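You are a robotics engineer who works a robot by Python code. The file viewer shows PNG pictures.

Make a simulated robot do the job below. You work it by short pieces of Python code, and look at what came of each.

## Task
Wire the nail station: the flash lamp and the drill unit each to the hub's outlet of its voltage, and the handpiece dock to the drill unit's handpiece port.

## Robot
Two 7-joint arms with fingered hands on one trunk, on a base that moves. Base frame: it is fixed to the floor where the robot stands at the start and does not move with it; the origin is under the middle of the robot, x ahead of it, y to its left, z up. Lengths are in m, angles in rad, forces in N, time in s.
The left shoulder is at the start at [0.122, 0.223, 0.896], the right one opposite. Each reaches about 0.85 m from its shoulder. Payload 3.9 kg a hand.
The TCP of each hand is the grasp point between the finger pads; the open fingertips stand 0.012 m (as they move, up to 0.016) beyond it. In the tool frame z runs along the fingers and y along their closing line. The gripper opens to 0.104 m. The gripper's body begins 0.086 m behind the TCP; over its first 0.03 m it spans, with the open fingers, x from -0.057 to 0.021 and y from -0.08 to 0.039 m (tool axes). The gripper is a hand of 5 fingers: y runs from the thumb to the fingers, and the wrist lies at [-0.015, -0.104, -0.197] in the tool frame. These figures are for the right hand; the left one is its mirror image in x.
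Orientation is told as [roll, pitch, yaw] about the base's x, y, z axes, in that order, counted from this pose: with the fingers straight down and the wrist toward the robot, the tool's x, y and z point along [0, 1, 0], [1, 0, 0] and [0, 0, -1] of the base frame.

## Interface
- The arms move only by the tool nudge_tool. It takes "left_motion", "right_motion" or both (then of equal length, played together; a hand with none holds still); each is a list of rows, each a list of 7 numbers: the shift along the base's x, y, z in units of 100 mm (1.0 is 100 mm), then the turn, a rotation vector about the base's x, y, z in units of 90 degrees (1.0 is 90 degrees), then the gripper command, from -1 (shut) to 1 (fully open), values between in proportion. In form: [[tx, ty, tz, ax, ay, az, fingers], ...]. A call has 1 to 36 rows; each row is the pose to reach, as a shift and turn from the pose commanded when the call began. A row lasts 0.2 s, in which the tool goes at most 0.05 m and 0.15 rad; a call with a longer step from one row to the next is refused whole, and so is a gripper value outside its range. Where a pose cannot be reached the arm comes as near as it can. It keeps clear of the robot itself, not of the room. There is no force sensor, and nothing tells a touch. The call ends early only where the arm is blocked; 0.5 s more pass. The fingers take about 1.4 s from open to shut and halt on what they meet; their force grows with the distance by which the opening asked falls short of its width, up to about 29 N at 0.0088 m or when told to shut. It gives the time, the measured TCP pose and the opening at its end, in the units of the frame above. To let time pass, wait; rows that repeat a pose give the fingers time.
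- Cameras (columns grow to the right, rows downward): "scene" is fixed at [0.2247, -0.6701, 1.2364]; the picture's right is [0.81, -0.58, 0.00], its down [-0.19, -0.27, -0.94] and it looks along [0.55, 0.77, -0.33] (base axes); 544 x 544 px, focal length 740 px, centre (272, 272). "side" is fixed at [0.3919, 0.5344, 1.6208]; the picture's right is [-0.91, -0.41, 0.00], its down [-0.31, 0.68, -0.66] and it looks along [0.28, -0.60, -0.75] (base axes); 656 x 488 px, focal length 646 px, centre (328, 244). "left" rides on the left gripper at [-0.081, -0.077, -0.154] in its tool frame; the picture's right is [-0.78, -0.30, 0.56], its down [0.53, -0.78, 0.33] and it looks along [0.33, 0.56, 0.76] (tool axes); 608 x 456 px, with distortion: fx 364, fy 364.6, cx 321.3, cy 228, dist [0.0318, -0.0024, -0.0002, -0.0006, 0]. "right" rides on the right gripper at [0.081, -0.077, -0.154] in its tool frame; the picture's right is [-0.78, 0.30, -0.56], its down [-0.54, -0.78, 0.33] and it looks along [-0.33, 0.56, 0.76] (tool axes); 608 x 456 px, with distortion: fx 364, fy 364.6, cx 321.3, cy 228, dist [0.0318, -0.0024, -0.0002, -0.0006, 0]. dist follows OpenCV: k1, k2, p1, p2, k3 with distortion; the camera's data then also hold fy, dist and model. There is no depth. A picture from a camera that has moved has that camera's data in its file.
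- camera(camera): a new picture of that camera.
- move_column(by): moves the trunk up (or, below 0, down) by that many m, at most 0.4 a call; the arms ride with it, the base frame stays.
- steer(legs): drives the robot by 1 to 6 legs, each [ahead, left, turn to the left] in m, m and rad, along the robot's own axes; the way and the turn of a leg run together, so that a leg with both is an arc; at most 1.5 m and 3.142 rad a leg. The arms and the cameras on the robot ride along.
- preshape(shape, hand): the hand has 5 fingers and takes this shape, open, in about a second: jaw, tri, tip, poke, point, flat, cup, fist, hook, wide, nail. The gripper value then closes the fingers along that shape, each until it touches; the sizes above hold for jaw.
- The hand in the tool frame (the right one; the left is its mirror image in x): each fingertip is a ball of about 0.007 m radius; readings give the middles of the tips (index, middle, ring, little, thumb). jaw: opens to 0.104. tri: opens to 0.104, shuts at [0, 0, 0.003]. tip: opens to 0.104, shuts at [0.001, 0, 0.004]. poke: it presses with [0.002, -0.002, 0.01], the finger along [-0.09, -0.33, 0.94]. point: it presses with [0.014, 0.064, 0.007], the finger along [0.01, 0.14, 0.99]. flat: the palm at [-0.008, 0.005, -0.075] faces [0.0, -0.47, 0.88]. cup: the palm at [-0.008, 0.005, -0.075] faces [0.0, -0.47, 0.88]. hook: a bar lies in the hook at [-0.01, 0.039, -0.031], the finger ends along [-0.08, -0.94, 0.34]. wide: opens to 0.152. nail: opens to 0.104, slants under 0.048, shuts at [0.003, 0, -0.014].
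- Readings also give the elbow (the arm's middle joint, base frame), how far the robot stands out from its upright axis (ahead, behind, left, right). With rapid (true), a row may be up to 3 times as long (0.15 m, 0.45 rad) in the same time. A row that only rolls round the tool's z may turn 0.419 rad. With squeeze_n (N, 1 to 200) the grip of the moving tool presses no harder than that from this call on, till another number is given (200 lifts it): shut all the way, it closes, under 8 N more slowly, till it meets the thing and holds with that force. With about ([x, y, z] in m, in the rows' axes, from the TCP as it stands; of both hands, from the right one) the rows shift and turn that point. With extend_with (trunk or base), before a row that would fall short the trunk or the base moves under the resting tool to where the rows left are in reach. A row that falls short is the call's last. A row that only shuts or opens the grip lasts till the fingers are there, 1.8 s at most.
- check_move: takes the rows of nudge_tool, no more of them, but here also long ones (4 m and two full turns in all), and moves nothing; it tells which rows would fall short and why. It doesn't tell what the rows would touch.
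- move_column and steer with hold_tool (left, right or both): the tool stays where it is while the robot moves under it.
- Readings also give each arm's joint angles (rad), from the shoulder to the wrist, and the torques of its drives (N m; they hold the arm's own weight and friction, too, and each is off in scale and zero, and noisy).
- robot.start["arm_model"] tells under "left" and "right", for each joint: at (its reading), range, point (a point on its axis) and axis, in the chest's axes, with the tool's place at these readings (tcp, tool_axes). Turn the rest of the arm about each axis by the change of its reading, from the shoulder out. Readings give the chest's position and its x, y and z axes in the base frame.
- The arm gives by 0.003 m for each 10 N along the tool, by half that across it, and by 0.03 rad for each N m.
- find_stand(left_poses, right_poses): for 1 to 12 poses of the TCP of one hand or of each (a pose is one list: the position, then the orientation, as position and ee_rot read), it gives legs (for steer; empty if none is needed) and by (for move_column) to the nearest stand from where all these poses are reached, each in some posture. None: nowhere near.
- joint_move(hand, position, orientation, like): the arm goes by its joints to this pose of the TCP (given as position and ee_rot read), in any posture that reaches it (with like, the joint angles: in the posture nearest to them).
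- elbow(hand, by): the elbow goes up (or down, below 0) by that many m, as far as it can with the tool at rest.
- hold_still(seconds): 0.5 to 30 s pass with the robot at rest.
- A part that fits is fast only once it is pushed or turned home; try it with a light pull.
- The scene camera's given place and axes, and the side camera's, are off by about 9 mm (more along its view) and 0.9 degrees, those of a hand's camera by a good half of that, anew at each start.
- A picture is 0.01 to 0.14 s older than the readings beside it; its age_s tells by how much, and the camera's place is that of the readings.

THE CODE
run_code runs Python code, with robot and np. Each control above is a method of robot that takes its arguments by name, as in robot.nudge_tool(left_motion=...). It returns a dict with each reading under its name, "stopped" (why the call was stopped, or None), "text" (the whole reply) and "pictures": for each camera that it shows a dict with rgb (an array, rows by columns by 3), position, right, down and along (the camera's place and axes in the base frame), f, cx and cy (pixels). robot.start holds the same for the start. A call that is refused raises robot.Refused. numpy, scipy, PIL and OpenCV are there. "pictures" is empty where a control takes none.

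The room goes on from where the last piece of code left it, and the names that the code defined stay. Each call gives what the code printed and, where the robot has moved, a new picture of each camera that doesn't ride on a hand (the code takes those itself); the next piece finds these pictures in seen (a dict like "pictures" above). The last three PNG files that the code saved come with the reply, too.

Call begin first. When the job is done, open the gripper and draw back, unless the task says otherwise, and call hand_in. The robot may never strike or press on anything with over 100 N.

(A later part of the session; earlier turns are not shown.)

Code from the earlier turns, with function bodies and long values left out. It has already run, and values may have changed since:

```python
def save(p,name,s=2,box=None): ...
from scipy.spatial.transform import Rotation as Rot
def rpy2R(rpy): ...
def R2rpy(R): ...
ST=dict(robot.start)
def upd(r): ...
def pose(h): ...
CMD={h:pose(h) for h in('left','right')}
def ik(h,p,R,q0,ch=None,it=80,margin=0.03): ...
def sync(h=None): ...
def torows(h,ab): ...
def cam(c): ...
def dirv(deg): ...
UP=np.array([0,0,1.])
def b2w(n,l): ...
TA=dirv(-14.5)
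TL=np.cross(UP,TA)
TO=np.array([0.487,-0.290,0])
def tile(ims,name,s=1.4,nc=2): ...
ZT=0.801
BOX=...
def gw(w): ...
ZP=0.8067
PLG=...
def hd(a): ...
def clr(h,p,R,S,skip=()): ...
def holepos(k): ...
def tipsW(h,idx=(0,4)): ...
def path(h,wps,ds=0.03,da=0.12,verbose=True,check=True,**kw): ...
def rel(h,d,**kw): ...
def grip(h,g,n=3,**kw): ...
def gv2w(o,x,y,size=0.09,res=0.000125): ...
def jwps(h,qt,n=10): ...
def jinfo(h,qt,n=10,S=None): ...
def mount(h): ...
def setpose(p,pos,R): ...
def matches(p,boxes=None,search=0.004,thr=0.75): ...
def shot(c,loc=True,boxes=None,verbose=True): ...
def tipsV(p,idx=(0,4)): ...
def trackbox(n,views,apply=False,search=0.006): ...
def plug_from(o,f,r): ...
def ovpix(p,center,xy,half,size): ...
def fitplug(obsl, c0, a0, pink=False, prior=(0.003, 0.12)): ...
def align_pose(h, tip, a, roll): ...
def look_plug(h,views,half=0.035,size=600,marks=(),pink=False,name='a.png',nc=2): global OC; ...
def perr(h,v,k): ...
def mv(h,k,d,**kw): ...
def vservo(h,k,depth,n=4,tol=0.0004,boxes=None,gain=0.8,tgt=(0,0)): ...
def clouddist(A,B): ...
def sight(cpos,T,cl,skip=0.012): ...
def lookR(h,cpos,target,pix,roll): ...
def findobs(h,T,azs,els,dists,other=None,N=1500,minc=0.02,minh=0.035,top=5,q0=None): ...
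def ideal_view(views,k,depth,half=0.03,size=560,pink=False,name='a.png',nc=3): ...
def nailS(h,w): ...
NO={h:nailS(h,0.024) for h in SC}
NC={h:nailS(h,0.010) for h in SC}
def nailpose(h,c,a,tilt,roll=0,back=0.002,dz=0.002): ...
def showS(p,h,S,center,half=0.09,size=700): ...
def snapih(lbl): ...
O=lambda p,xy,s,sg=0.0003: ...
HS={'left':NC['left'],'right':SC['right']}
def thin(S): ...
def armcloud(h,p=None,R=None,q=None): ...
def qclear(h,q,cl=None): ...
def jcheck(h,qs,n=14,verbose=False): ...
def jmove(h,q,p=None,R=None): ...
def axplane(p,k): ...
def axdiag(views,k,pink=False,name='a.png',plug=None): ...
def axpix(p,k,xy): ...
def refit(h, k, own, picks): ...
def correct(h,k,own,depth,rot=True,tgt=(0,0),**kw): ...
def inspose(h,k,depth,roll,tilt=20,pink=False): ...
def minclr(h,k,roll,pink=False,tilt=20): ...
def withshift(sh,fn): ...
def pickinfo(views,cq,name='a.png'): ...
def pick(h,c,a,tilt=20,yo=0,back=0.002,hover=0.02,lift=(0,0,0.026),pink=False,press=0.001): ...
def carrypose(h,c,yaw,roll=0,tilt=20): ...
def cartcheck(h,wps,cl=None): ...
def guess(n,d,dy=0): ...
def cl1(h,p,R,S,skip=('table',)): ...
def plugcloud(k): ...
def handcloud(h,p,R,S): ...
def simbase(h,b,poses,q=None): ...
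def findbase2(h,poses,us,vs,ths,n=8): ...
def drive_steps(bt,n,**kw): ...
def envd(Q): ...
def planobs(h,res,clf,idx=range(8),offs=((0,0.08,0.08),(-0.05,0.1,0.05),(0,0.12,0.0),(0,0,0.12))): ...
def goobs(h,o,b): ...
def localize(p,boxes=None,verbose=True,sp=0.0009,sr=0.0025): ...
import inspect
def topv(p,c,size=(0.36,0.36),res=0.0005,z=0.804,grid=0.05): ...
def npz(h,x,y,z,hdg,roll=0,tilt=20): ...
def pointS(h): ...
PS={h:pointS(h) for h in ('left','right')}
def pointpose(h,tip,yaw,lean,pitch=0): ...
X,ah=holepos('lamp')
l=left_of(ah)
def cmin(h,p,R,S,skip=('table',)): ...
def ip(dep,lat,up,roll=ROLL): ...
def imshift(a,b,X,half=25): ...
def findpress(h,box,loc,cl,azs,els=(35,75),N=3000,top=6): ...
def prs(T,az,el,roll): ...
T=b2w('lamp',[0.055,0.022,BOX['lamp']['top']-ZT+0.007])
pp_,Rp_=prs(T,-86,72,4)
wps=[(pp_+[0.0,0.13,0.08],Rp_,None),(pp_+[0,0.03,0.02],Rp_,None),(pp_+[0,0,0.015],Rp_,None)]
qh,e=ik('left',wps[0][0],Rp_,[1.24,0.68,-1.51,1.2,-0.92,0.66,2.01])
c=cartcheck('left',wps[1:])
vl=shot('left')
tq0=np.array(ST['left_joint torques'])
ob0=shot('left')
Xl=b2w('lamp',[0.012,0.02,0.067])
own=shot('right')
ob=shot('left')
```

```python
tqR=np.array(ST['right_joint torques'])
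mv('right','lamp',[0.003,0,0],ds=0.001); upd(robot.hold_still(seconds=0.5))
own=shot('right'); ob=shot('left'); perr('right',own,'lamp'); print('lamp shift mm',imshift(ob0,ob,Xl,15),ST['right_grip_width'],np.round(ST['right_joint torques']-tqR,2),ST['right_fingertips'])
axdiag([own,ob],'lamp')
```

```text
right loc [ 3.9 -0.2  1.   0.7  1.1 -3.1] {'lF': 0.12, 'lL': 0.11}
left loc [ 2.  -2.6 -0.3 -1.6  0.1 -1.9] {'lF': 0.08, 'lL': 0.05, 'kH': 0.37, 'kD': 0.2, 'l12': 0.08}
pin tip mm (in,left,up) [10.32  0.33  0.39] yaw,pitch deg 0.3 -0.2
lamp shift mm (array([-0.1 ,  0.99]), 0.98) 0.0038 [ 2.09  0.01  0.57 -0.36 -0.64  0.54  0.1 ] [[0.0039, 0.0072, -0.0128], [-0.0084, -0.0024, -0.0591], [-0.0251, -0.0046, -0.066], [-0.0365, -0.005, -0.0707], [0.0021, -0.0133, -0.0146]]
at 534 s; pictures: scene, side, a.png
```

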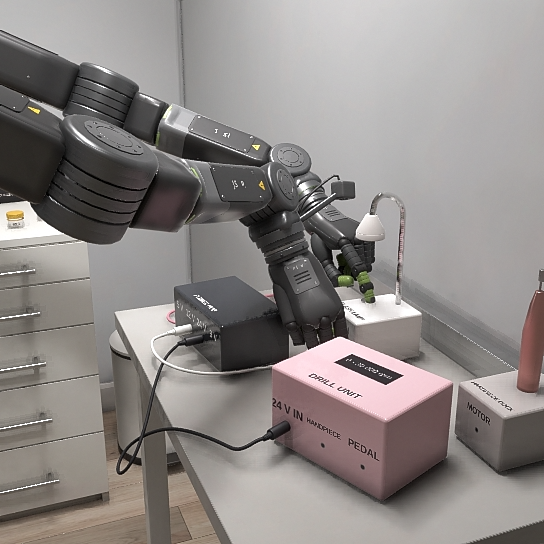

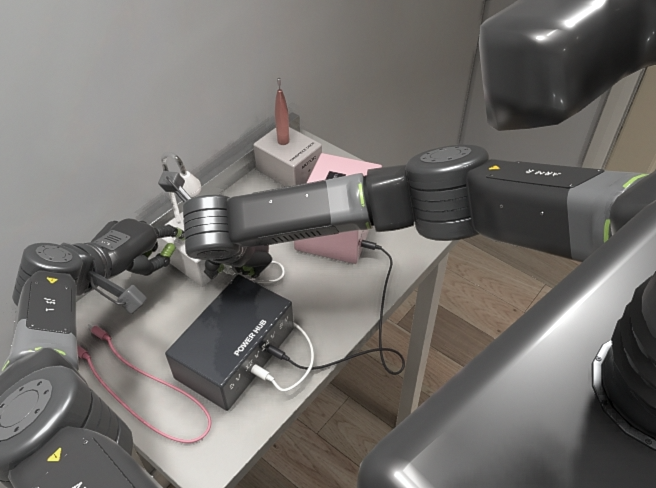

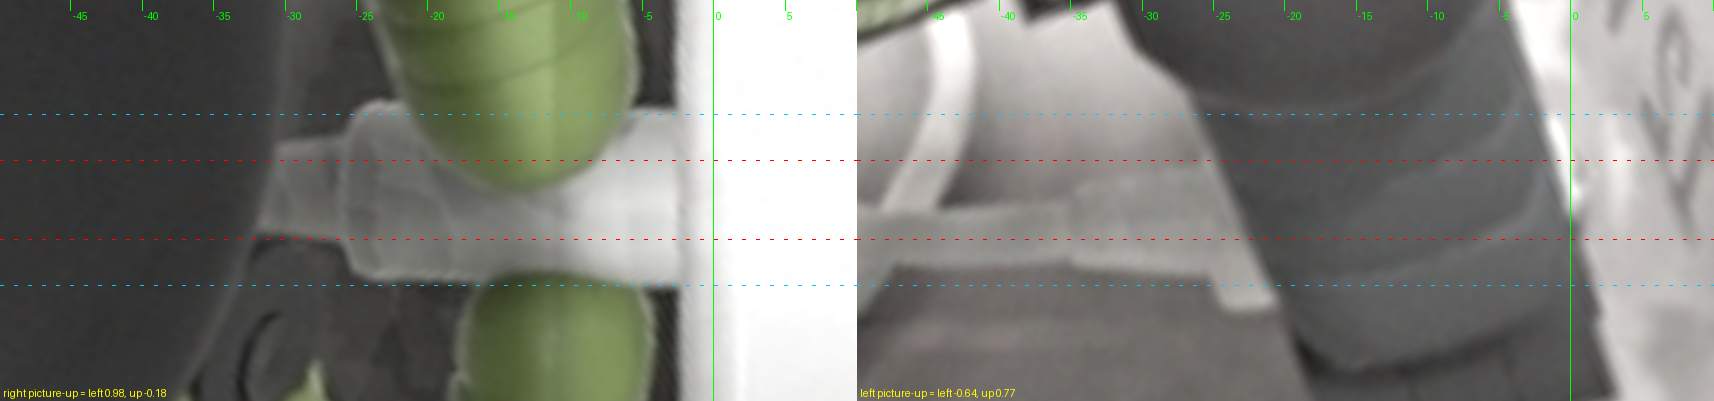

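```python
mv('right','lamp',[0.0025,0,0],ds=0.001); upd(robot.hold_still(seconds=0.5))
own=shot('right'); ob=shot('left'); perr('right',own,'lamp'); print('lamp shift mm',imshift(ob0,ob,Xl,15),ST['right_grip_width'],np.round(ST['right_joint torques']-tqR,2),ST['right_fingertips'])
axdiag([own,ob],'lamp')
```

```text
right loc [ 4.2 -0.8  0.9  1.3  1.1 -2.6] {'lF': 0.11, 'lL': 0.1}
left loc [ 1.6 -2.7 -0.1 -1.5  0.5 -2.1] {'lF': 0.02, 'lL': 0.03, 'kH': 0.24, 'kD': 0.13, 'l12': 0.05}
pin tip mm (in,left,up) [12.09  0.2   0.51] yaw,pitch deg 0.3 -0.2
lamp shift mm (array([0.14, 1.66]), 0.97) 0.0039 [ 2.25  0.35  0.66 -0.71 -0.86  0.95  0.15] [[0.0039, 0.0072, -0.0128], [-0.0084, -0.0024, -0.0591], [-0.0251, -0.0046, -0.066], [-0.0365, -0.005, -0.0707], [0.0021, -0.0133, -0.0146]]
at 535 s; pictures: scene, side, a.png
```

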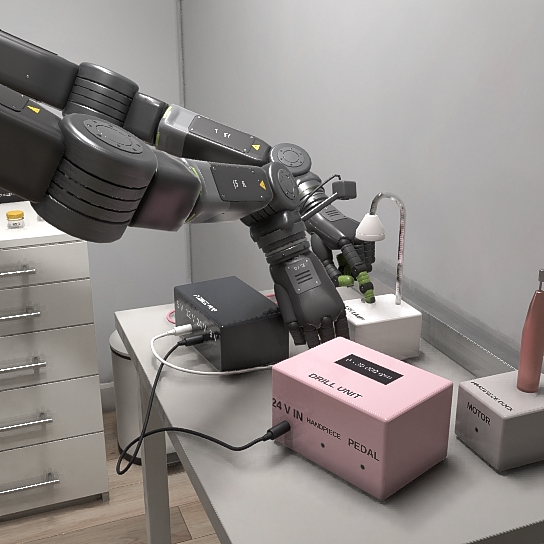

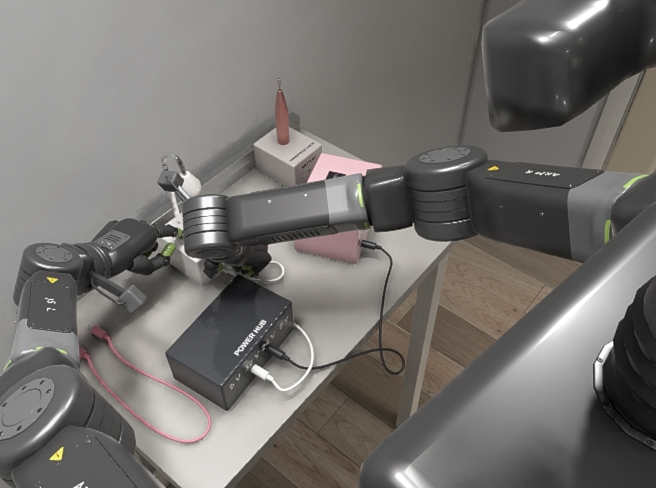

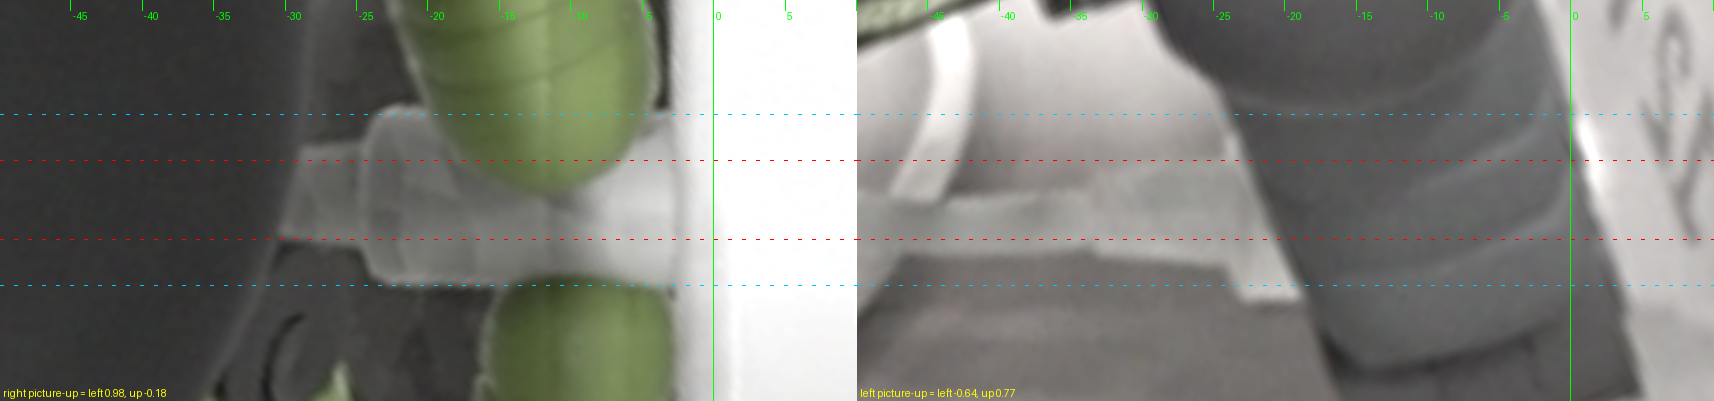

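```python
mv('right','lamp',[0.001,0,0],ds=0.001); upd(robot.hold_still(seconds=0.5))
own=shot('right'); ob=shot('left'); perr('right',own,'lamp'); print('lamp shift mm',imshift(ob0,ob,Xl,15),np.round(ST['right_joint torques']-tqR,2))
mv('right','lamp',[-0.0075,0,0],ds=0.001); upd(robot.hold_still(seconds=0.5))
own2=shot('right'); ob2=shot('left'); perr('right',own2,'lamp'); print('lamp shift mm',imshift(ob0,ob2,Xl,15),np.round(ST['right_joint torques']-tqR,2), (pose('right')[0]-CMD['right'][0])@ah)
axdiag([own,ob,own2,ob2],'lamp')
```

```text
right loc [ 3.7 -0.7 -0.8  1.1  1.4 -1.2] {'lF': 0.06, 'lL': 0.07}
left loc [ 2.4 -2.9 -0.4 -2.2 -1.3 -3.6] {'lF': 0.06, 'lL': 0.23, 'kH': 0.45, 'kD': 0.18, 'l12': 0.05}
pin tip mm (in,left,up) [12.13  0.14  0.18] yaw,pitch deg 0.1 -0.2
lamp shift mm (array([-0.05,  1.26]), 0.93) [ 2.48  0.59  0.25 -0.8  -0.92  1.2   0.2 ]
right loc [ 4.2  0.2  0.   0.1  1.5 -1.2] {'lF': 0.05, 'lL': 0.04}
left loc [ 2.8 -2.9 -0.1 -3.7 -1.5 -5.1] {'lF': 0.08, 'lL': 0.26, 'kH': 0.39, 'kD': 0.14}
pin tip mm (in,left,up) [9.81 0.52 0.13] yaw,pitch deg 0.1 -0.0
lamp shift mm (array([0.21, 0.63]), 0.95) [-2.58  0.33 -1.02  0.09  0.75 -1.3  -0.12] 0.0010846286120623906
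at 539 s; pictures: scene, side, a.png
```

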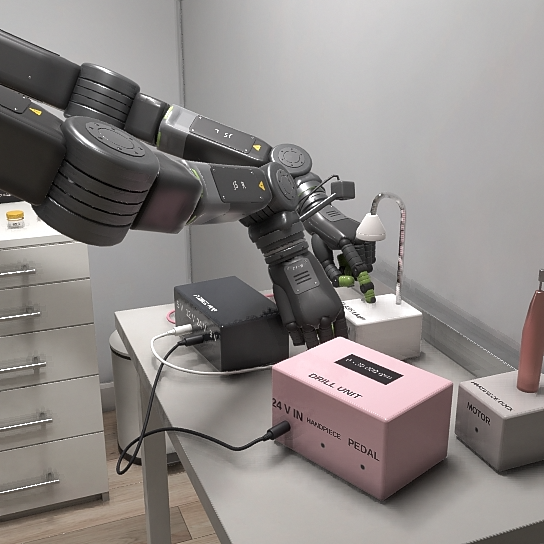

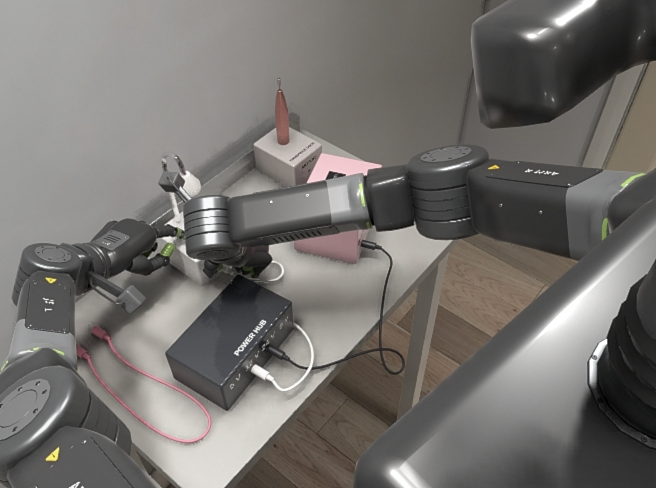

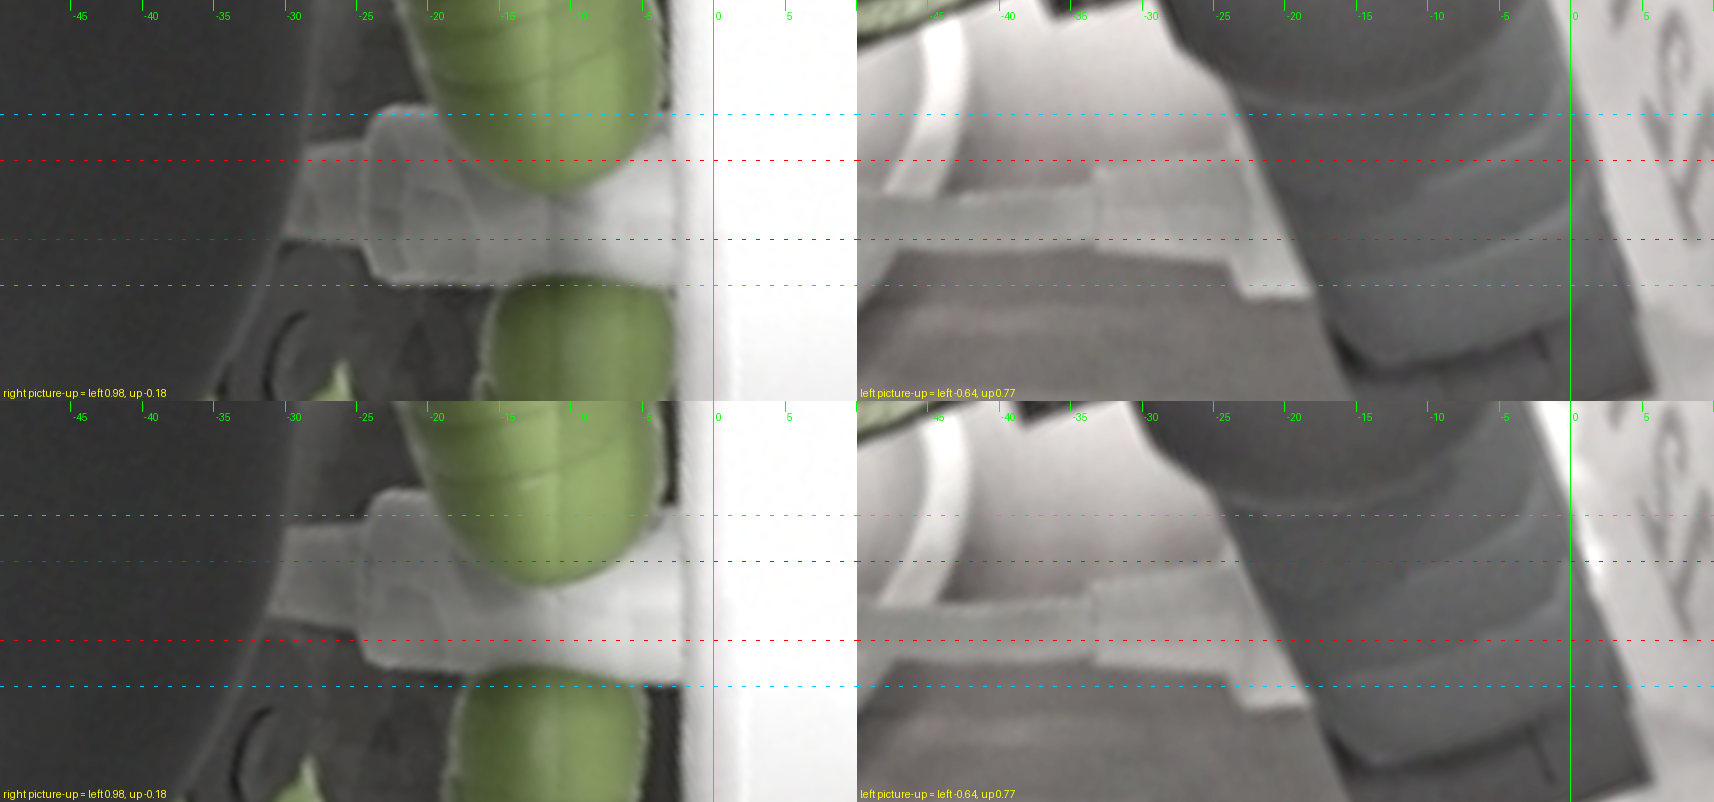

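```python
mv('right','lamp',[0.003,0,0],ds=0.001)
grip('right',gw(0.02),n=2,verbose=False); HS['right']=NO['right']
rel('left',[0,0,0.025],ds=0.004,verbose=False)
p0,R0=pose('right')
for d in ([0,0,0],[-0.003,0,0.008],[-0.004,0,0.02],[-0.008,-0.003,0.04],[-0.02,-0.005,0.07],[-0.06,0,0.10]):
    print(d,clr('right',p0+d[0]*ah+d[1]*l+d[2]*UP,R0,NO['right']))
rel('left',[0,0.04,0.005],ds=0.015,verbose=False); rel('left',[0,0.09,0.06])
own=shot('right'); axdiag([own],'lamp')
```

```text
[0, 0, 0] lamp -5 lamparm 7
[-0.003, 0, 0.008] lamp -2 hub 10
[-0.004, 0, 0.02] lamp -1 hub 10
[-0.008, -0.003, 0.04] lamp 7 hub 19
[-0.02, -0.005, 0.07] lamp 30 hub 42
[-0.06, 0, 0.1] hub 56 drill 65
left at [0.8985 0.1909 0.9366] err mm [-0.3 -0.6 -0.9] rot [-0.104 -1.008 -1.655] w 0.0961 q [ 1.25  0.68 -1.52  1.22 -0.92  0.65  2.03]
right no patches
at 547 s; pictures: scene, side, a.png
```

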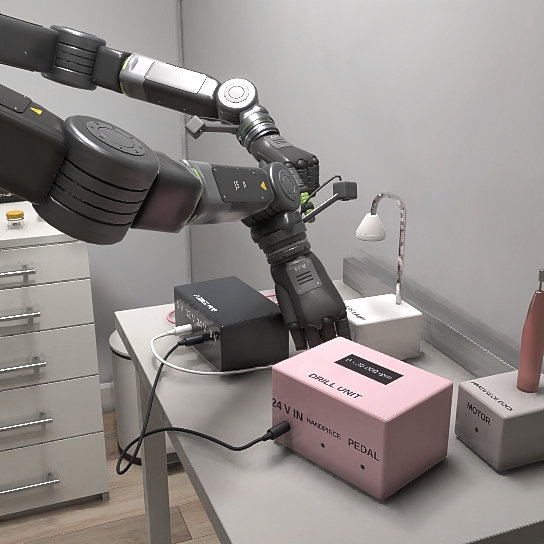

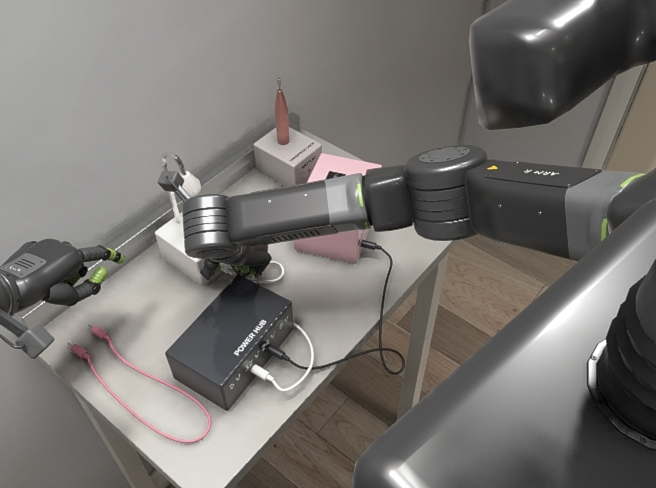

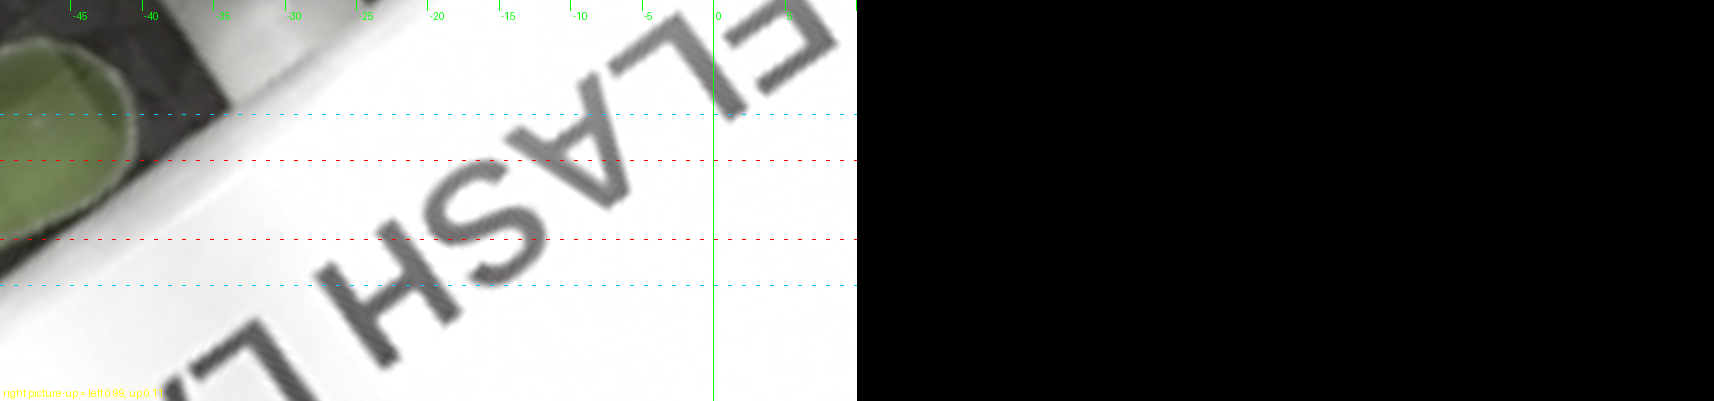

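```python
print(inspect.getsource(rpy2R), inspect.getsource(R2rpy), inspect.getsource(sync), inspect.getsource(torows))
R0=np.array([[0,1,0],[1,0,0],[0,0,-1.]]).T
for h in ('left','right'): print(h,np.round(Rot.from_matrix(pose(h)[1]@CMD[h][1].T).as_rotvec(),4),np.round(pose(h)[0]-CMD[h][0],4))
own=shot('right'); axdiag([own],'lamp'); save(own,'b.png',1.5)
pA,RA=own['tool']
for d in ([0,0,0],[-0.004,0,0],[-0.005,0,0.008],[-0.006,0,0.02],[-0.008,-0.003,0.04],[-0.02,-0.005,0.07],[-0.06,0,0.10]):
    print(d,clr('right',pA+d[0]*ah+d[1]*l+d[2]*UP,RA,NO['right']))
```

```text
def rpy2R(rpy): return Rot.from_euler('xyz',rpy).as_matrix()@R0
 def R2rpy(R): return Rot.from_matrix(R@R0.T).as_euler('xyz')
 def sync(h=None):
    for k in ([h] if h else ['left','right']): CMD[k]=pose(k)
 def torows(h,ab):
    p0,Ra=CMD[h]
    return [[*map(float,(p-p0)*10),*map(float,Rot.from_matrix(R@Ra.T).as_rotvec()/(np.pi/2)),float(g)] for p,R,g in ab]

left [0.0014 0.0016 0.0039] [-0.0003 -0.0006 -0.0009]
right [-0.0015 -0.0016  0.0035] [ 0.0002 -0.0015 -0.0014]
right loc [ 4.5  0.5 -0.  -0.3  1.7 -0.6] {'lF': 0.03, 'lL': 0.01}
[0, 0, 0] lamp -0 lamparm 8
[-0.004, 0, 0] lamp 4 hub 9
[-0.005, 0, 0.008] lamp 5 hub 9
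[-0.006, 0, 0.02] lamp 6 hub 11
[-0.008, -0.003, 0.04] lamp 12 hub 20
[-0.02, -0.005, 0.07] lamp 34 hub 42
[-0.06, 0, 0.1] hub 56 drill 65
at 547 s; pictures: a.png, b.png
```

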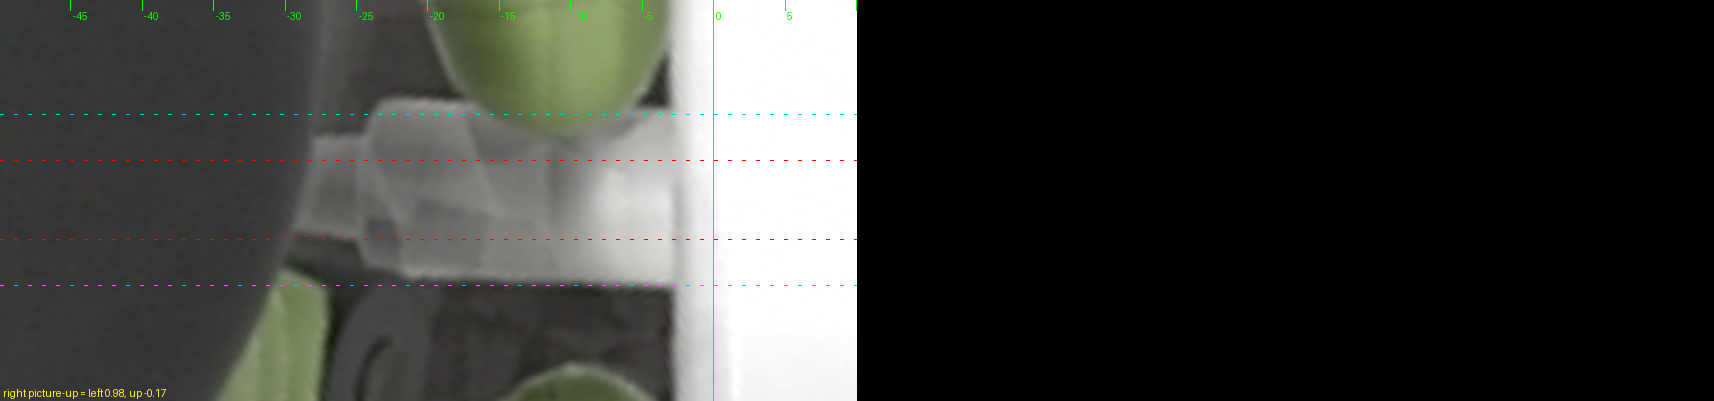

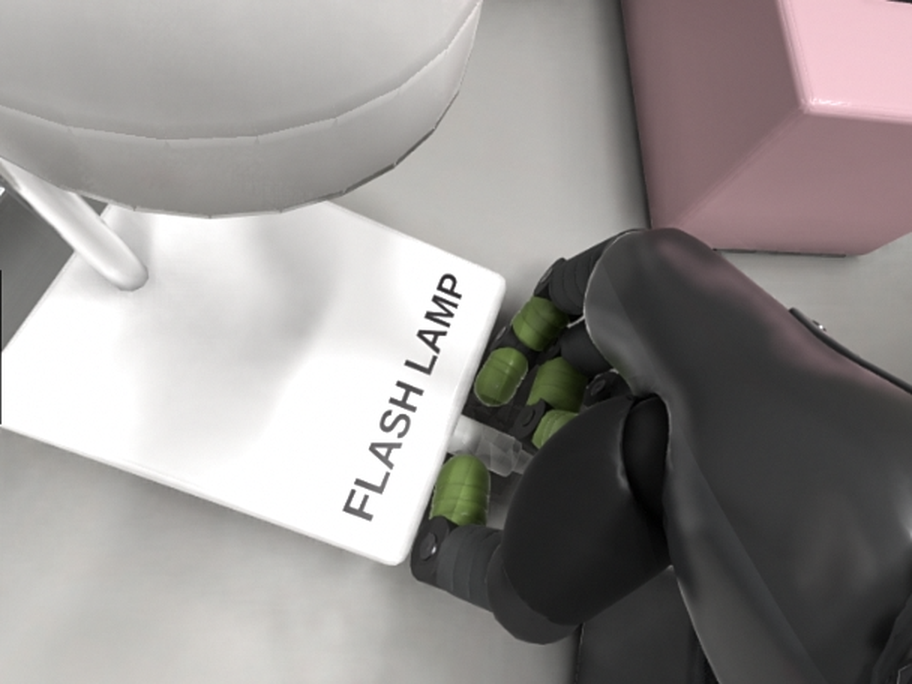

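```python
pc=CMD['right'][0].copy()
W=lambda d:(pc+d[0]*ah+d[1]*l+d[2]*UP,None,None)
path('right',[W([-0.004,0.001,0.001]),W([-0.005,0.002,0.01]),W([-0.006,0.001,0.022])],ds=0.004,verbose=False)
path('right',[W([-0.009,0,0.04]),W([-0.022,0,0.07]),W([-0.075,0,0.09])],ds=0.012); upd(robot.hold_still(seconds=0.5))
sc=shot('scene'); sd=shot('side')
for n in ('lamp','hub','drill'): trackbox(n,[sc],apply=True)
own=shot('right'); axdiag([own,sc],'lamp'); save(own,'b.png',1.5)
```

```text
right at [0.7492 0.0186 0.9077] err mm [-0.2 -1.2 -1.4] rot [ 0.001 -0.003 -0.001] w 0.0202 q [ 1.1   0.34 -1.37  1.55  0.67 -1.81  2.7 ]
lamp moved by mm,mm,deg [2.09 0.17 0.13] n [3] rms px 0.02 from start [ 5.  -0.6] 0.1
hub moved by mm,mm,deg [-0.06  0.01 -0.1 ] n [4] rms px 0.02 from start [-14.   14.9] 0.3
drill moved by mm,mm,deg [-0.03 -0.04  0.03] n [9] rms px 0.04 from start [0.3 0.3] -0.2
right loc [ 2.5  0.6 -0.4 -0.4 -0.   0.6] {'dSL': 0.19, 'dD': 0.12, 'lF': 0.17, 'lL': 0.07, 'l12': 0.1, 'lIN': 0.17}
at 552 s; pictures: scene, side, a.png, b.png
```

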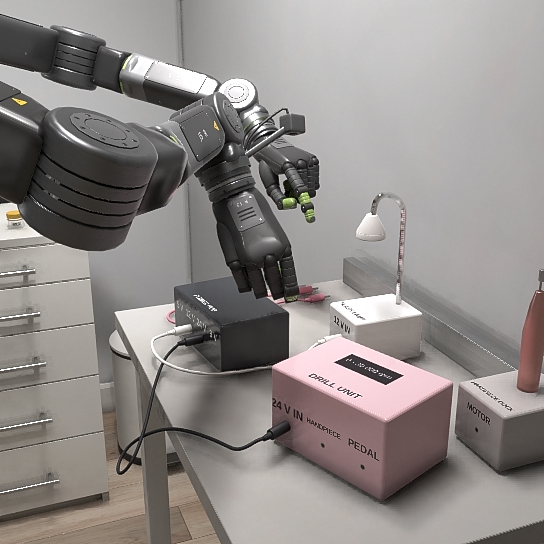

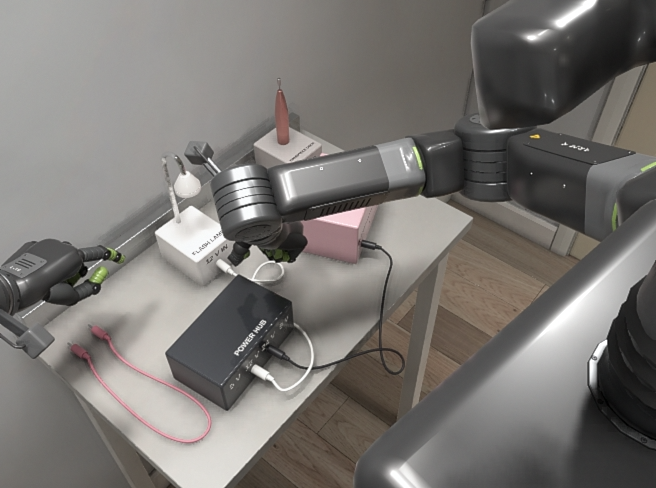

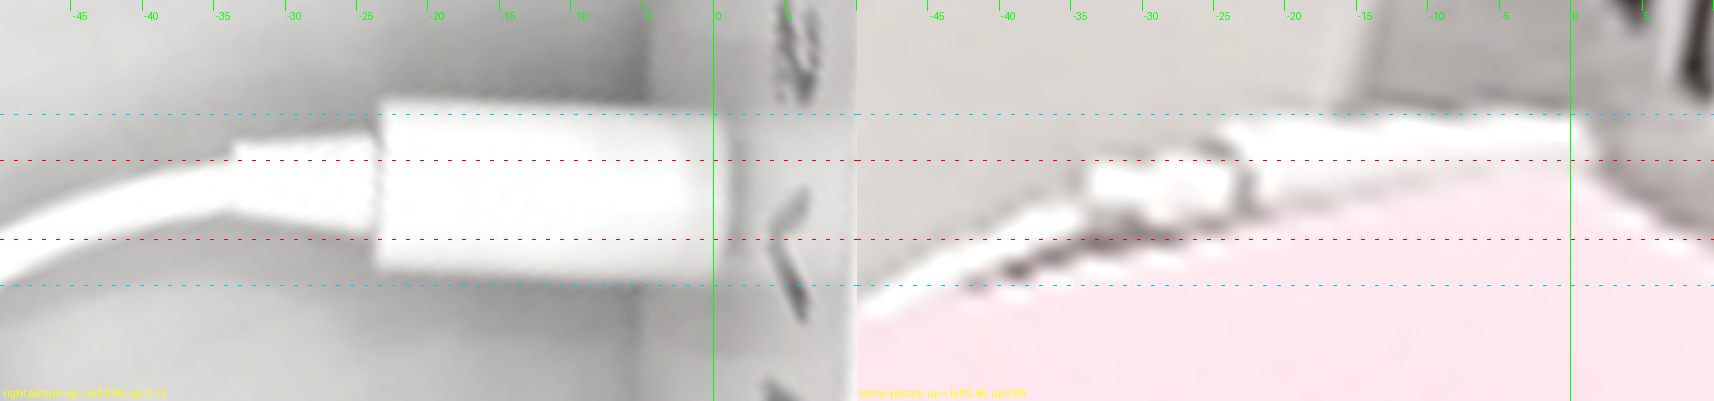

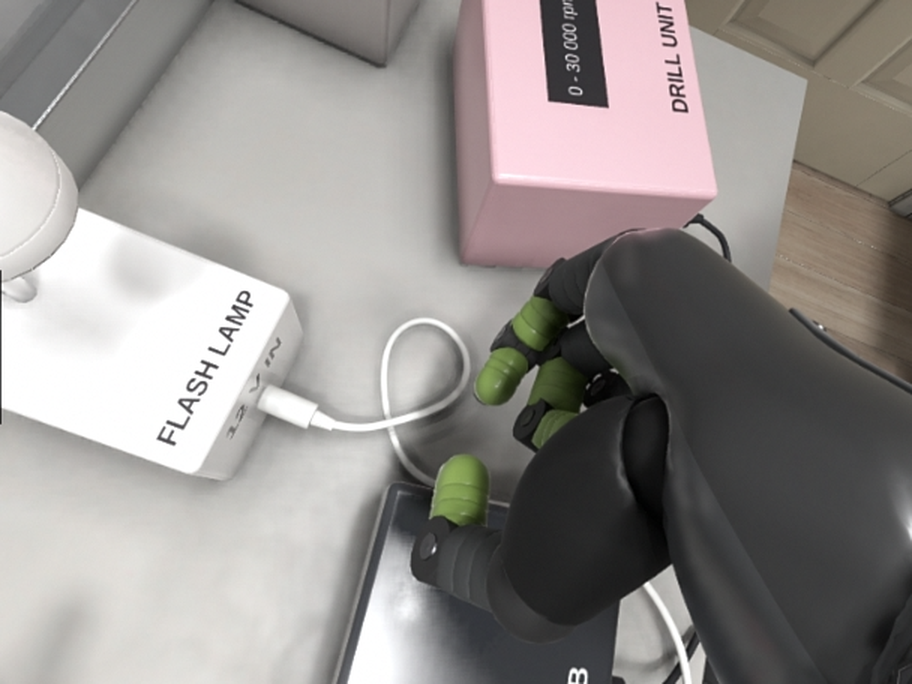

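```python
def shiftc(n,du,dv,dy):
    # shift of the box centre, turn about the centre -> shift of the front-face origin
    b=BOX[n]; cen=np.r_[b['c'],0]+dirv(b['yaw'])*b['d']/2+du*TA+dv*TL; o=cen-dirv(b['yaw']+dy)*b['d']/2; d=o-np.r_[b['c'],0]; return (d@TA,d@TL,dy)
NCt={h:np.vstack([NC[h][:-50:4],NC[h][-50:]]) for h in NC}
def dockclr(h,roll,tilt):
    X,a=holepos('dock'); p,R=inspose(h,'dock',-0.004,roll,tilt,True); S=NCt[h]; Q=np.vstack([p+S[:,:3]@R.T,[X-0.042*a,X-0.052*a,X-0.06*a]]); r=np.r_[S[:,3],0.006,0.004,0.003]
    d={k:float((v-r).min()) for k,v in envd(Q).items() if k in('drill','table','hp')}; k=min(d,key=d.get); return d[k],k
for sh in [(0,0,0),(-0.044,0,0),(-0.031,0.031,0),(-0.015,0.041,0),(0,0.044,0),(-0.031,0.031,10),(-0.015,0.041,10),(-0.031,0.031,-10),(-0.02,0.055,0),(-0.03,0.06,0),(-0.03,0.08,0)]:
    row=[]
    for h in ('right','left'):
        best=max([(withshift({'drill':shiftc('drill',*sh)},lambda:dockclr(h,roll,tilt)),roll,tilt) for roll in (-25,-15,0,10,15,20,25,30) for tilt in (10,20)])
        row.append('%s %.0f %s roll %d tilt %d'%(h,best[0][0]*1000,best[0][1],best[1],best[2]))
    print(sh,' | '.join(row))
for n in BOX:
    b=BOX[n]; P=[b2w(n,[u,v,0]) for u,v in((0,-b['w']/2),(0,b['w']/2),(b['d'],b['w']/2),(b['d'],-b['w']/2))]
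    print(n,[tuple(np.round([(q-TO)@TA,(q-TO)@TL],3).tolist()) for q in P])
```

```text
(0, 0, 0) right -14 drill roll 25 tilt 10 | left -31 drill roll 30 tilt 10
(-0.044, 0, 0) right 5 drill roll 30 tilt 10 | left -12 drill roll 30 tilt 10
(-0.031, 0.031, 0) right 11 drill roll 20 tilt 10 | left 5 drill roll 30 tilt 10
(-0.015, 0.041, 0) right 10 drill roll 30 tilt 10 | left 8 table roll 30 tilt 10
(0, 0.044, 0) right 7 drill roll 30 tilt 10 | left 5 drill roll 30 tilt 10
(-0.031, 0.031, 10) right 13 drill roll 20 tilt 10 | left 9 drill roll 25 tilt 10
(-0.015, 0.041, 10) right 14 drill roll 20 tilt 10 | left 9 drill roll 25 tilt 10
(-0.031, 0.031, -10) right 14 hp roll 20 tilt 10 | left -0 drill roll 30 tilt 10
(-0.02, 0.055, 0) right 16 drill roll 15 tilt 10 | left 15 drill roll 15 tilt 10
(-0.03, 0.06, 0) right 21 table roll 10 tilt 10 | left 19 table roll 10 tilt 10
(-0.03, 0.08, 0) right 23 table roll 0 tilt 10 | left 23 table roll 0 tilt 20
hub [(0.092, 0.37), (0.073, 0.533), (0.171, 0.544), (0.189, 0.382)]
drill [(0.151, 0.069), (0.094, 0.213), (0.197, 0.253), (0.253, 0.109)]
lamp [(0.257, 0.324), (0.258, 0.404), (0.356, 0.403), (0.355, 0.323)]
dock [(0.284, 0.066), (0.284, 0.146), (0.382, 0.146), (0.382, 0.066)]
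at 552 s; pictures: none, as the robot has not moved
```

```python
NOt={h:np.vstack([NO[h][:-50:4],NO[h][-50:]]) for h in NO}
def both(h,k,roll,tilt,back=0.002):
    out={}; X,a=holepos(k)
    for depth,S in((-0.003,NCt[h]),(0.016,NOt[h])):
        p,R=inspose(h,k,depth-back,roll,tilt,True); Q=p+S[:,:3]@R.T
        for n,v in envd(Q).items(): out[n]=min(out.get(n,9),float((v-S[:,3]).min()))
        if k=='dhp': out['blk']=min(out.get('blk',9),clouddist((Q,S[:,3]),plugcloud('d24')))
    return out
fmt=lambda o,ks:' '.join('%s%3.0f'%(n[:2],o[n]*1000) for n in ks)
for sh in [(-0.028,0.028,0),(-0.025,0.033,7),(-0.03,0.06,0)]:
    print(sh)
    for h,rolls in(('right',(5,10,15,20,25)),('left',(15,20,25,30))):
        for tilt in (10,15,20):
            print(' ',h,tilt,' | '.join('%d: '%r+fmt(withshift({'drill':shiftc('drill',*sh)},lambda:both(h,'dock',r,tilt)),('drill','hp','table')) for r in rolls))
print('dhp')
for h in ('right','left'):
    print(h,' | '.join('%d: '%r+fmt(both(h,'dhp',r,20),('blk','drill','table')) for r in (0,10,15,20,25)))
```

```text
(-0.028, 0.028, 0)
  right 10 5: dr  3 hp 38 ta 23 | 10: dr  4 hp 24 ta 20 | 15: dr  5 hp 12 ta 17 | 20: dr  7 hp  2 ta 13 | 25: dr  8 hp -3 ta 10
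  right 15 5: dr -2 hp 44 ta 23 | 10: dr -1 hp 31 ta 20 | 15: dr  1 hp 21 ta 16 | 20: dr  3 hp 13 ta 13 | 25: dr  5 hp 10 ta 10
  right 20 5: dr -8 hp 52 ta 23 | 10: dr -5 hp 41 ta 19 | 15: dr -3 hp 32 ta 16 | 20: dr -0 hp 26 ta 13 | 25: dr  1 hp 24 ta  9
  left 10 15: dr -6 hp 57 ta 15 | 20: dr -4 hp 57 ta 11 | 25: dr -2 hp 56 ta  8 | 30: dr  0 hp 56 ta  4
  left 15 15: dr -8 hp 63 ta 14 | 20: dr -6 hp 62 ta 11 | 25: dr -4 hp 61 ta  7 | 30: dr -2 hp 61 ta  4
  left 20 15: dr -9 hp 64 ta 14 | 20: dr -7 hp 63 ta 10 | 25: dr -5 hp 62 ta  7 | 30: dr -3 hp 62 ta  3
(-0.025, 0.033, 7)
  right 10 5: dr -1 hp 38 ta 23 | 10: dr  1 hp 24 ta 20 | 15: dr  5 hp 12 ta 17 | 20: dr  9 hp  2 ta 13 | 25: dr 12 hp -3 ta 10
  right 15 5: dr -4 hp 44 ta 23 | 10: dr -1 hp 31 ta 20 | 15: dr  3 hp 21 ta 16 | 20: dr  7 hp 13 ta 13 | 25: dr 11 hp 10 ta 10
  right 20 5: dr -6 hp 52 ta 23 | 10: dr -3 hp 41 ta 19 | 15: dr  1 hp 32 ta 16 | 20: dr  5 hp 26 ta 13 | 25: dr  9 hp 24 ta  9
  left 10 15: dr  2 hp 57 ta 15 | 20: dr  4 hp 57 ta 11 | 25: dr  6 hp 56 ta  8 | 30: dr  8 hp 56 ta  4
  left 15 15: dr  0 hp 63 ta 14 | 20: dr  2 hp 62 ta 11 | 25: dr  4 hp 61 ta  7 | 30: dr  6 hp 61 ta  4
  left 20 15: dr -3 hp 64 ta 14 | 20: dr  1 hp 63 ta 10 | 25: dr  2 hp 62 ta  7 | 30: dr  4 hp 62 ta  3
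(-0.03, 0.06, 0)
  right 10 5: dr 18 hp 38 ta 23 | 10: dr 21 hp 24 ta 20 | 15: dr 25 hp 12 ta 17 | 20: dr 29 hp  2 ta 13 | 25: dr 32 hp -3 ta 10
  right 15 5: dr 16 hp 44 ta 23 | 10: dr 19 hp 31 ta 20 | 15: dr 23 hp 21 ta 16 | 20: dr 27 hp 13 ta 13 | 25: dr 31 hp 10 ta 10
  right 20 5: dr 12 hp 52 ta 23 | 10: dr 17 hp 41 ta 19 | 15: dr 21 hp 32 ta 16 | 20: dr 25 hp 26 ta 13 | 25: dr 29 hp 24 ta  9
  left 10 15: dr 24 hp 57 ta 15 | 20: dr 26 hp 57 ta 11 | 25: dr 28 hp 56 ta  8 | 30: dr 31 hp 56 ta  4
  left 15 15: dr 23 hp 63 ta 14 | 20: dr 25 hp 62 ta 11 | 25: dr 27 hp 61 ta  7 | 30: dr 29 hp 61 ta  4
  left 20 15: dr 22 hp 64 ta 14 | 20: dr 23 hp 63 ta 10 | 25: dr 25 hp 62 ta  7 | 30: dr 27 hp 62 ta  3
dhp
right 0: bl -4 dr  7 ta 24 | 10: bl  1 dr  7 ta 19 | 15: bl  5 dr  7 ta 16 | 20: bl  8 dr  7 ta 13 | 25: bl 12 dr  7 ta  9
left 0: bl -0 dr  7 ta 24 | 10: bl  5 dr  7 ta 17 | 15: bl  8 dr  7 ta 14 | 20: bl 11 dr  7 ta 10 | 25: bl 14 dr  7 ta  7
at 552 s; pictures: none, as the robot has not moved
```

```python
print({k:(np.round(v[0],4),round(hd(v[1]),1)) for k,v in PLG.items()})
Tp=np.array([0.944,0.1925,ZT+0.0085])
for az in (-105,-90,-70,-50):
    for el in (80,88):
        p,R=prs(Tp,az,el,0); print(az,el,cmin('left',p,R,PS['left']),cartcheck('left',[(p+[0,0,0.08],R,None),(p+[0,0,0.03],R,None)]))
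```

```text
{'b1': (array([ 0.5856, -0.1651,  0.8067]), np.float64(-105.0)), 'b2': (array([ 0.5466, -0.1541,  0.8067]), np.float64(-105.0)), 'w1': (array([ 0.6992, -0.0115,  0.8067]), np.float64(160.5)), 'w2': (array([ 0.6867, -0.0478,  0.8067]), np.float64(160.5)), 'p1': (array([0.9339, 0.1737, 0.8067]), np.float64(-9.5)), 'p2': (array([0.9413, 0.2125, 0.8067]), np.float64(-9.5))}
-105 80 (-0.004435100790572881, 'rail') ((0.028861446190021622, 'wall'), np.float64(0.0419), array([ 1.17,  0.22, -1.4 ,  0.06, -0.8 ,  1.3 ,  1.27]))
-105 88 (-0.0038768699093846824, 'rail') ((0.027589308572070093, 'wall'), np.float64(0.0293), array([ 1.21,  0.34, -1.54,  0.38, -0.87,  1.15,  1.49]))
-90 80 (0.011926492164838537, 'rail') ((0.022934746215769707, 'rail'), np.float64(0.0002), array([ 1.12,  0.41, -1.42,  0.46, -0.81,  0.97,  1.58]))
-90 88 (0.010078664878772266, 'rail') ((0.026733952112041097, 'rail'), np.float64(0.0001), array([ 1.19,  0.41, -1.55,  0.54, -0.92,  0.94,  1.76]))
-70 80 (0.03892568552899983, 'rail') ((0.028206858295368318, 'table'), np.float64(0.0), array([ 1.15,  0.67, -1.66,  1.08, -1.02,  0.4 ,  2.25]))
-70 88 (0.03501511740513906, 'rail') ((0.028204697689020484, 'table'), np.float64(0.0), array([ 1.28,  0.62, -1.82,  1.06, -1.13,  0.48,  2.48]))
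-50 80 (0.056064880303472786, 'rail') ((0.028203817626883097, 'table'), np.float64(0.0002), array([ 1.54,  0.55, -2.42,  1.37, -0.17, -0.23,  2.14]))
-50 88 (0.056064880303472786, 'rail') ((0.0256752345945496, 'table'), np.float64(0.0282), array([ 1.61,  0.46, -2.54,  1.23, -0.85,  0.04,  2.97]))
at 552 s; pictures: none, as the robot has not moved
```

```python
p,R=prs(Tp,-68,86,0)
path('left',[(p+[0,0,0.08],R,None),(p+[0,0,0.03],R,None)],ds=0.02); upd(robot.hold_still(seconds=0.5))
vl=shot('left'); sd=shot('side'); print(tipsV(vl),tipsW('left'))
cq=np.array([0.938,0.193,ZP]); pickinfo([vl,sd],cq); save(vl,'b.png',1.5)
```

```text
left at [0.9331 0.2576 0.8324] err mm [-0.2  0.4 -1.5] rot [-0.001  0.001  0.001] w 0.0961 q [ 1.29  0.65 -1.86  1.13 -1.16  0.4   2.56]
left no patches
[[0.9438 0.1938 0.8379]
 [0.9276 0.2234 0.8624]] [[0.9438 0.1941 0.8369]
 [0.9275 0.2238 0.8614]]
at 554 s; pictures: scene, side, a.png, b.png
```

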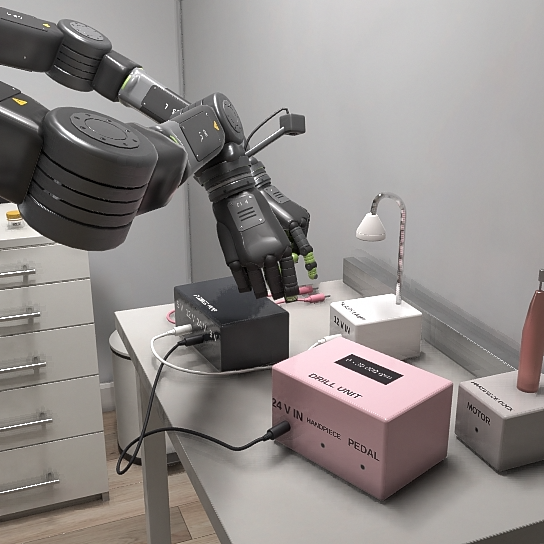

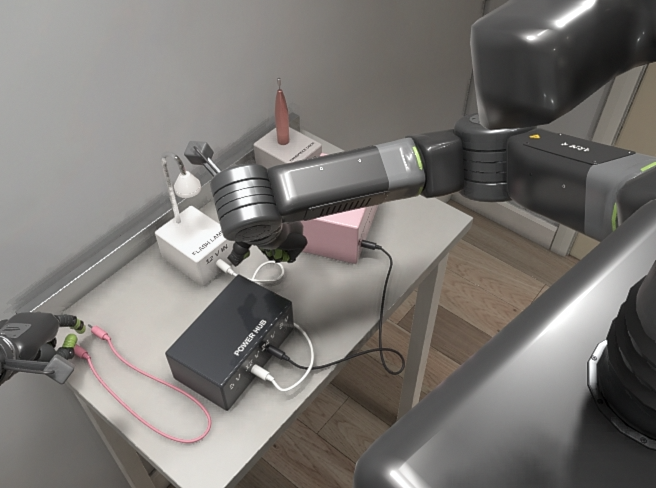

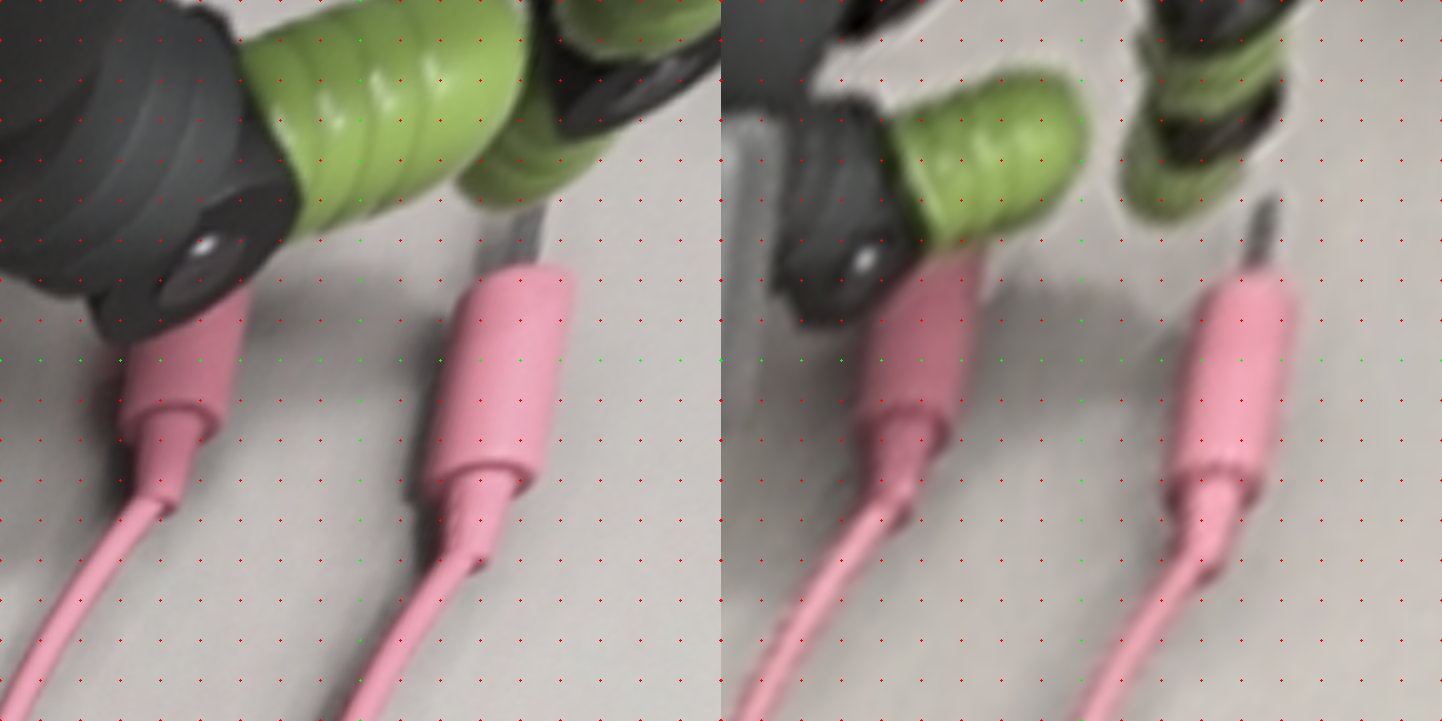

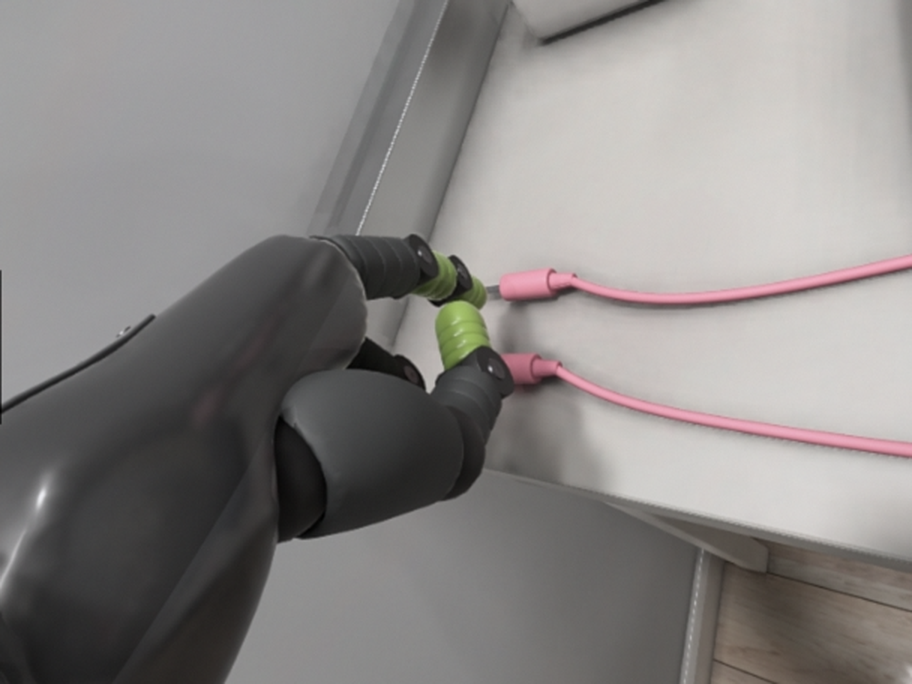

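```python
t0=tipsW('left')[0]
rel('left',np.array([0.946,0.1935,ZT+0.0095])-t0,ds=0.006); print(tipsW('left')[0])
rel('left',[0.003,0.018,0],ds=0.004,verbose=False)
rel('left',[-0.001,0.015,0],ds=0.004); print(tipsW('left')[0])
rel('left',[0.003,-0.004,0.0],ds=0.004,verbose=False)
rel('left',[0,0,0.03],ds=0.008,verbose=False); rel('left',[-0.02,0.05,0.07]); upd(robot.hold_still(seconds=0.5))
vl=shot('left'); sd=shot('side')
cq=np.array([0.935,0.215,ZP]); pickinfo([vl,sd],cq); save(vl,'b.png',1.5)
```

```text
left at [0.9342 0.2555 0.8068] err mm [-1.3 -1.  -0.7] rot [-0.001  0.001  0.001] w 0.0961 q [ 1.22  0.61 -1.8   1.04 -1.12  0.4   2.45]
[0.945  0.1918 0.8112]
left at [0.9383 0.2904 0.8077] err mm [0.8 0.9 0.2] rot [ 0.    -0.001  0.001] w 0.0961 q [ 1.19  0.7  -1.76  1.08 -1.09  0.42  2.38]
[0.9486 0.2274 0.8122]
left at [0.9204 0.3376 0.9074] err mm [-0.1  2.1 -0.1] rot [-0.003 -0.001  0.002] w 0.0961 q [ 1.46  0.95 -1.9   1.44 -1.23  0.48  2.62]
left no patches
at 562 s; pictures: scene, side, a.png, b.png
```

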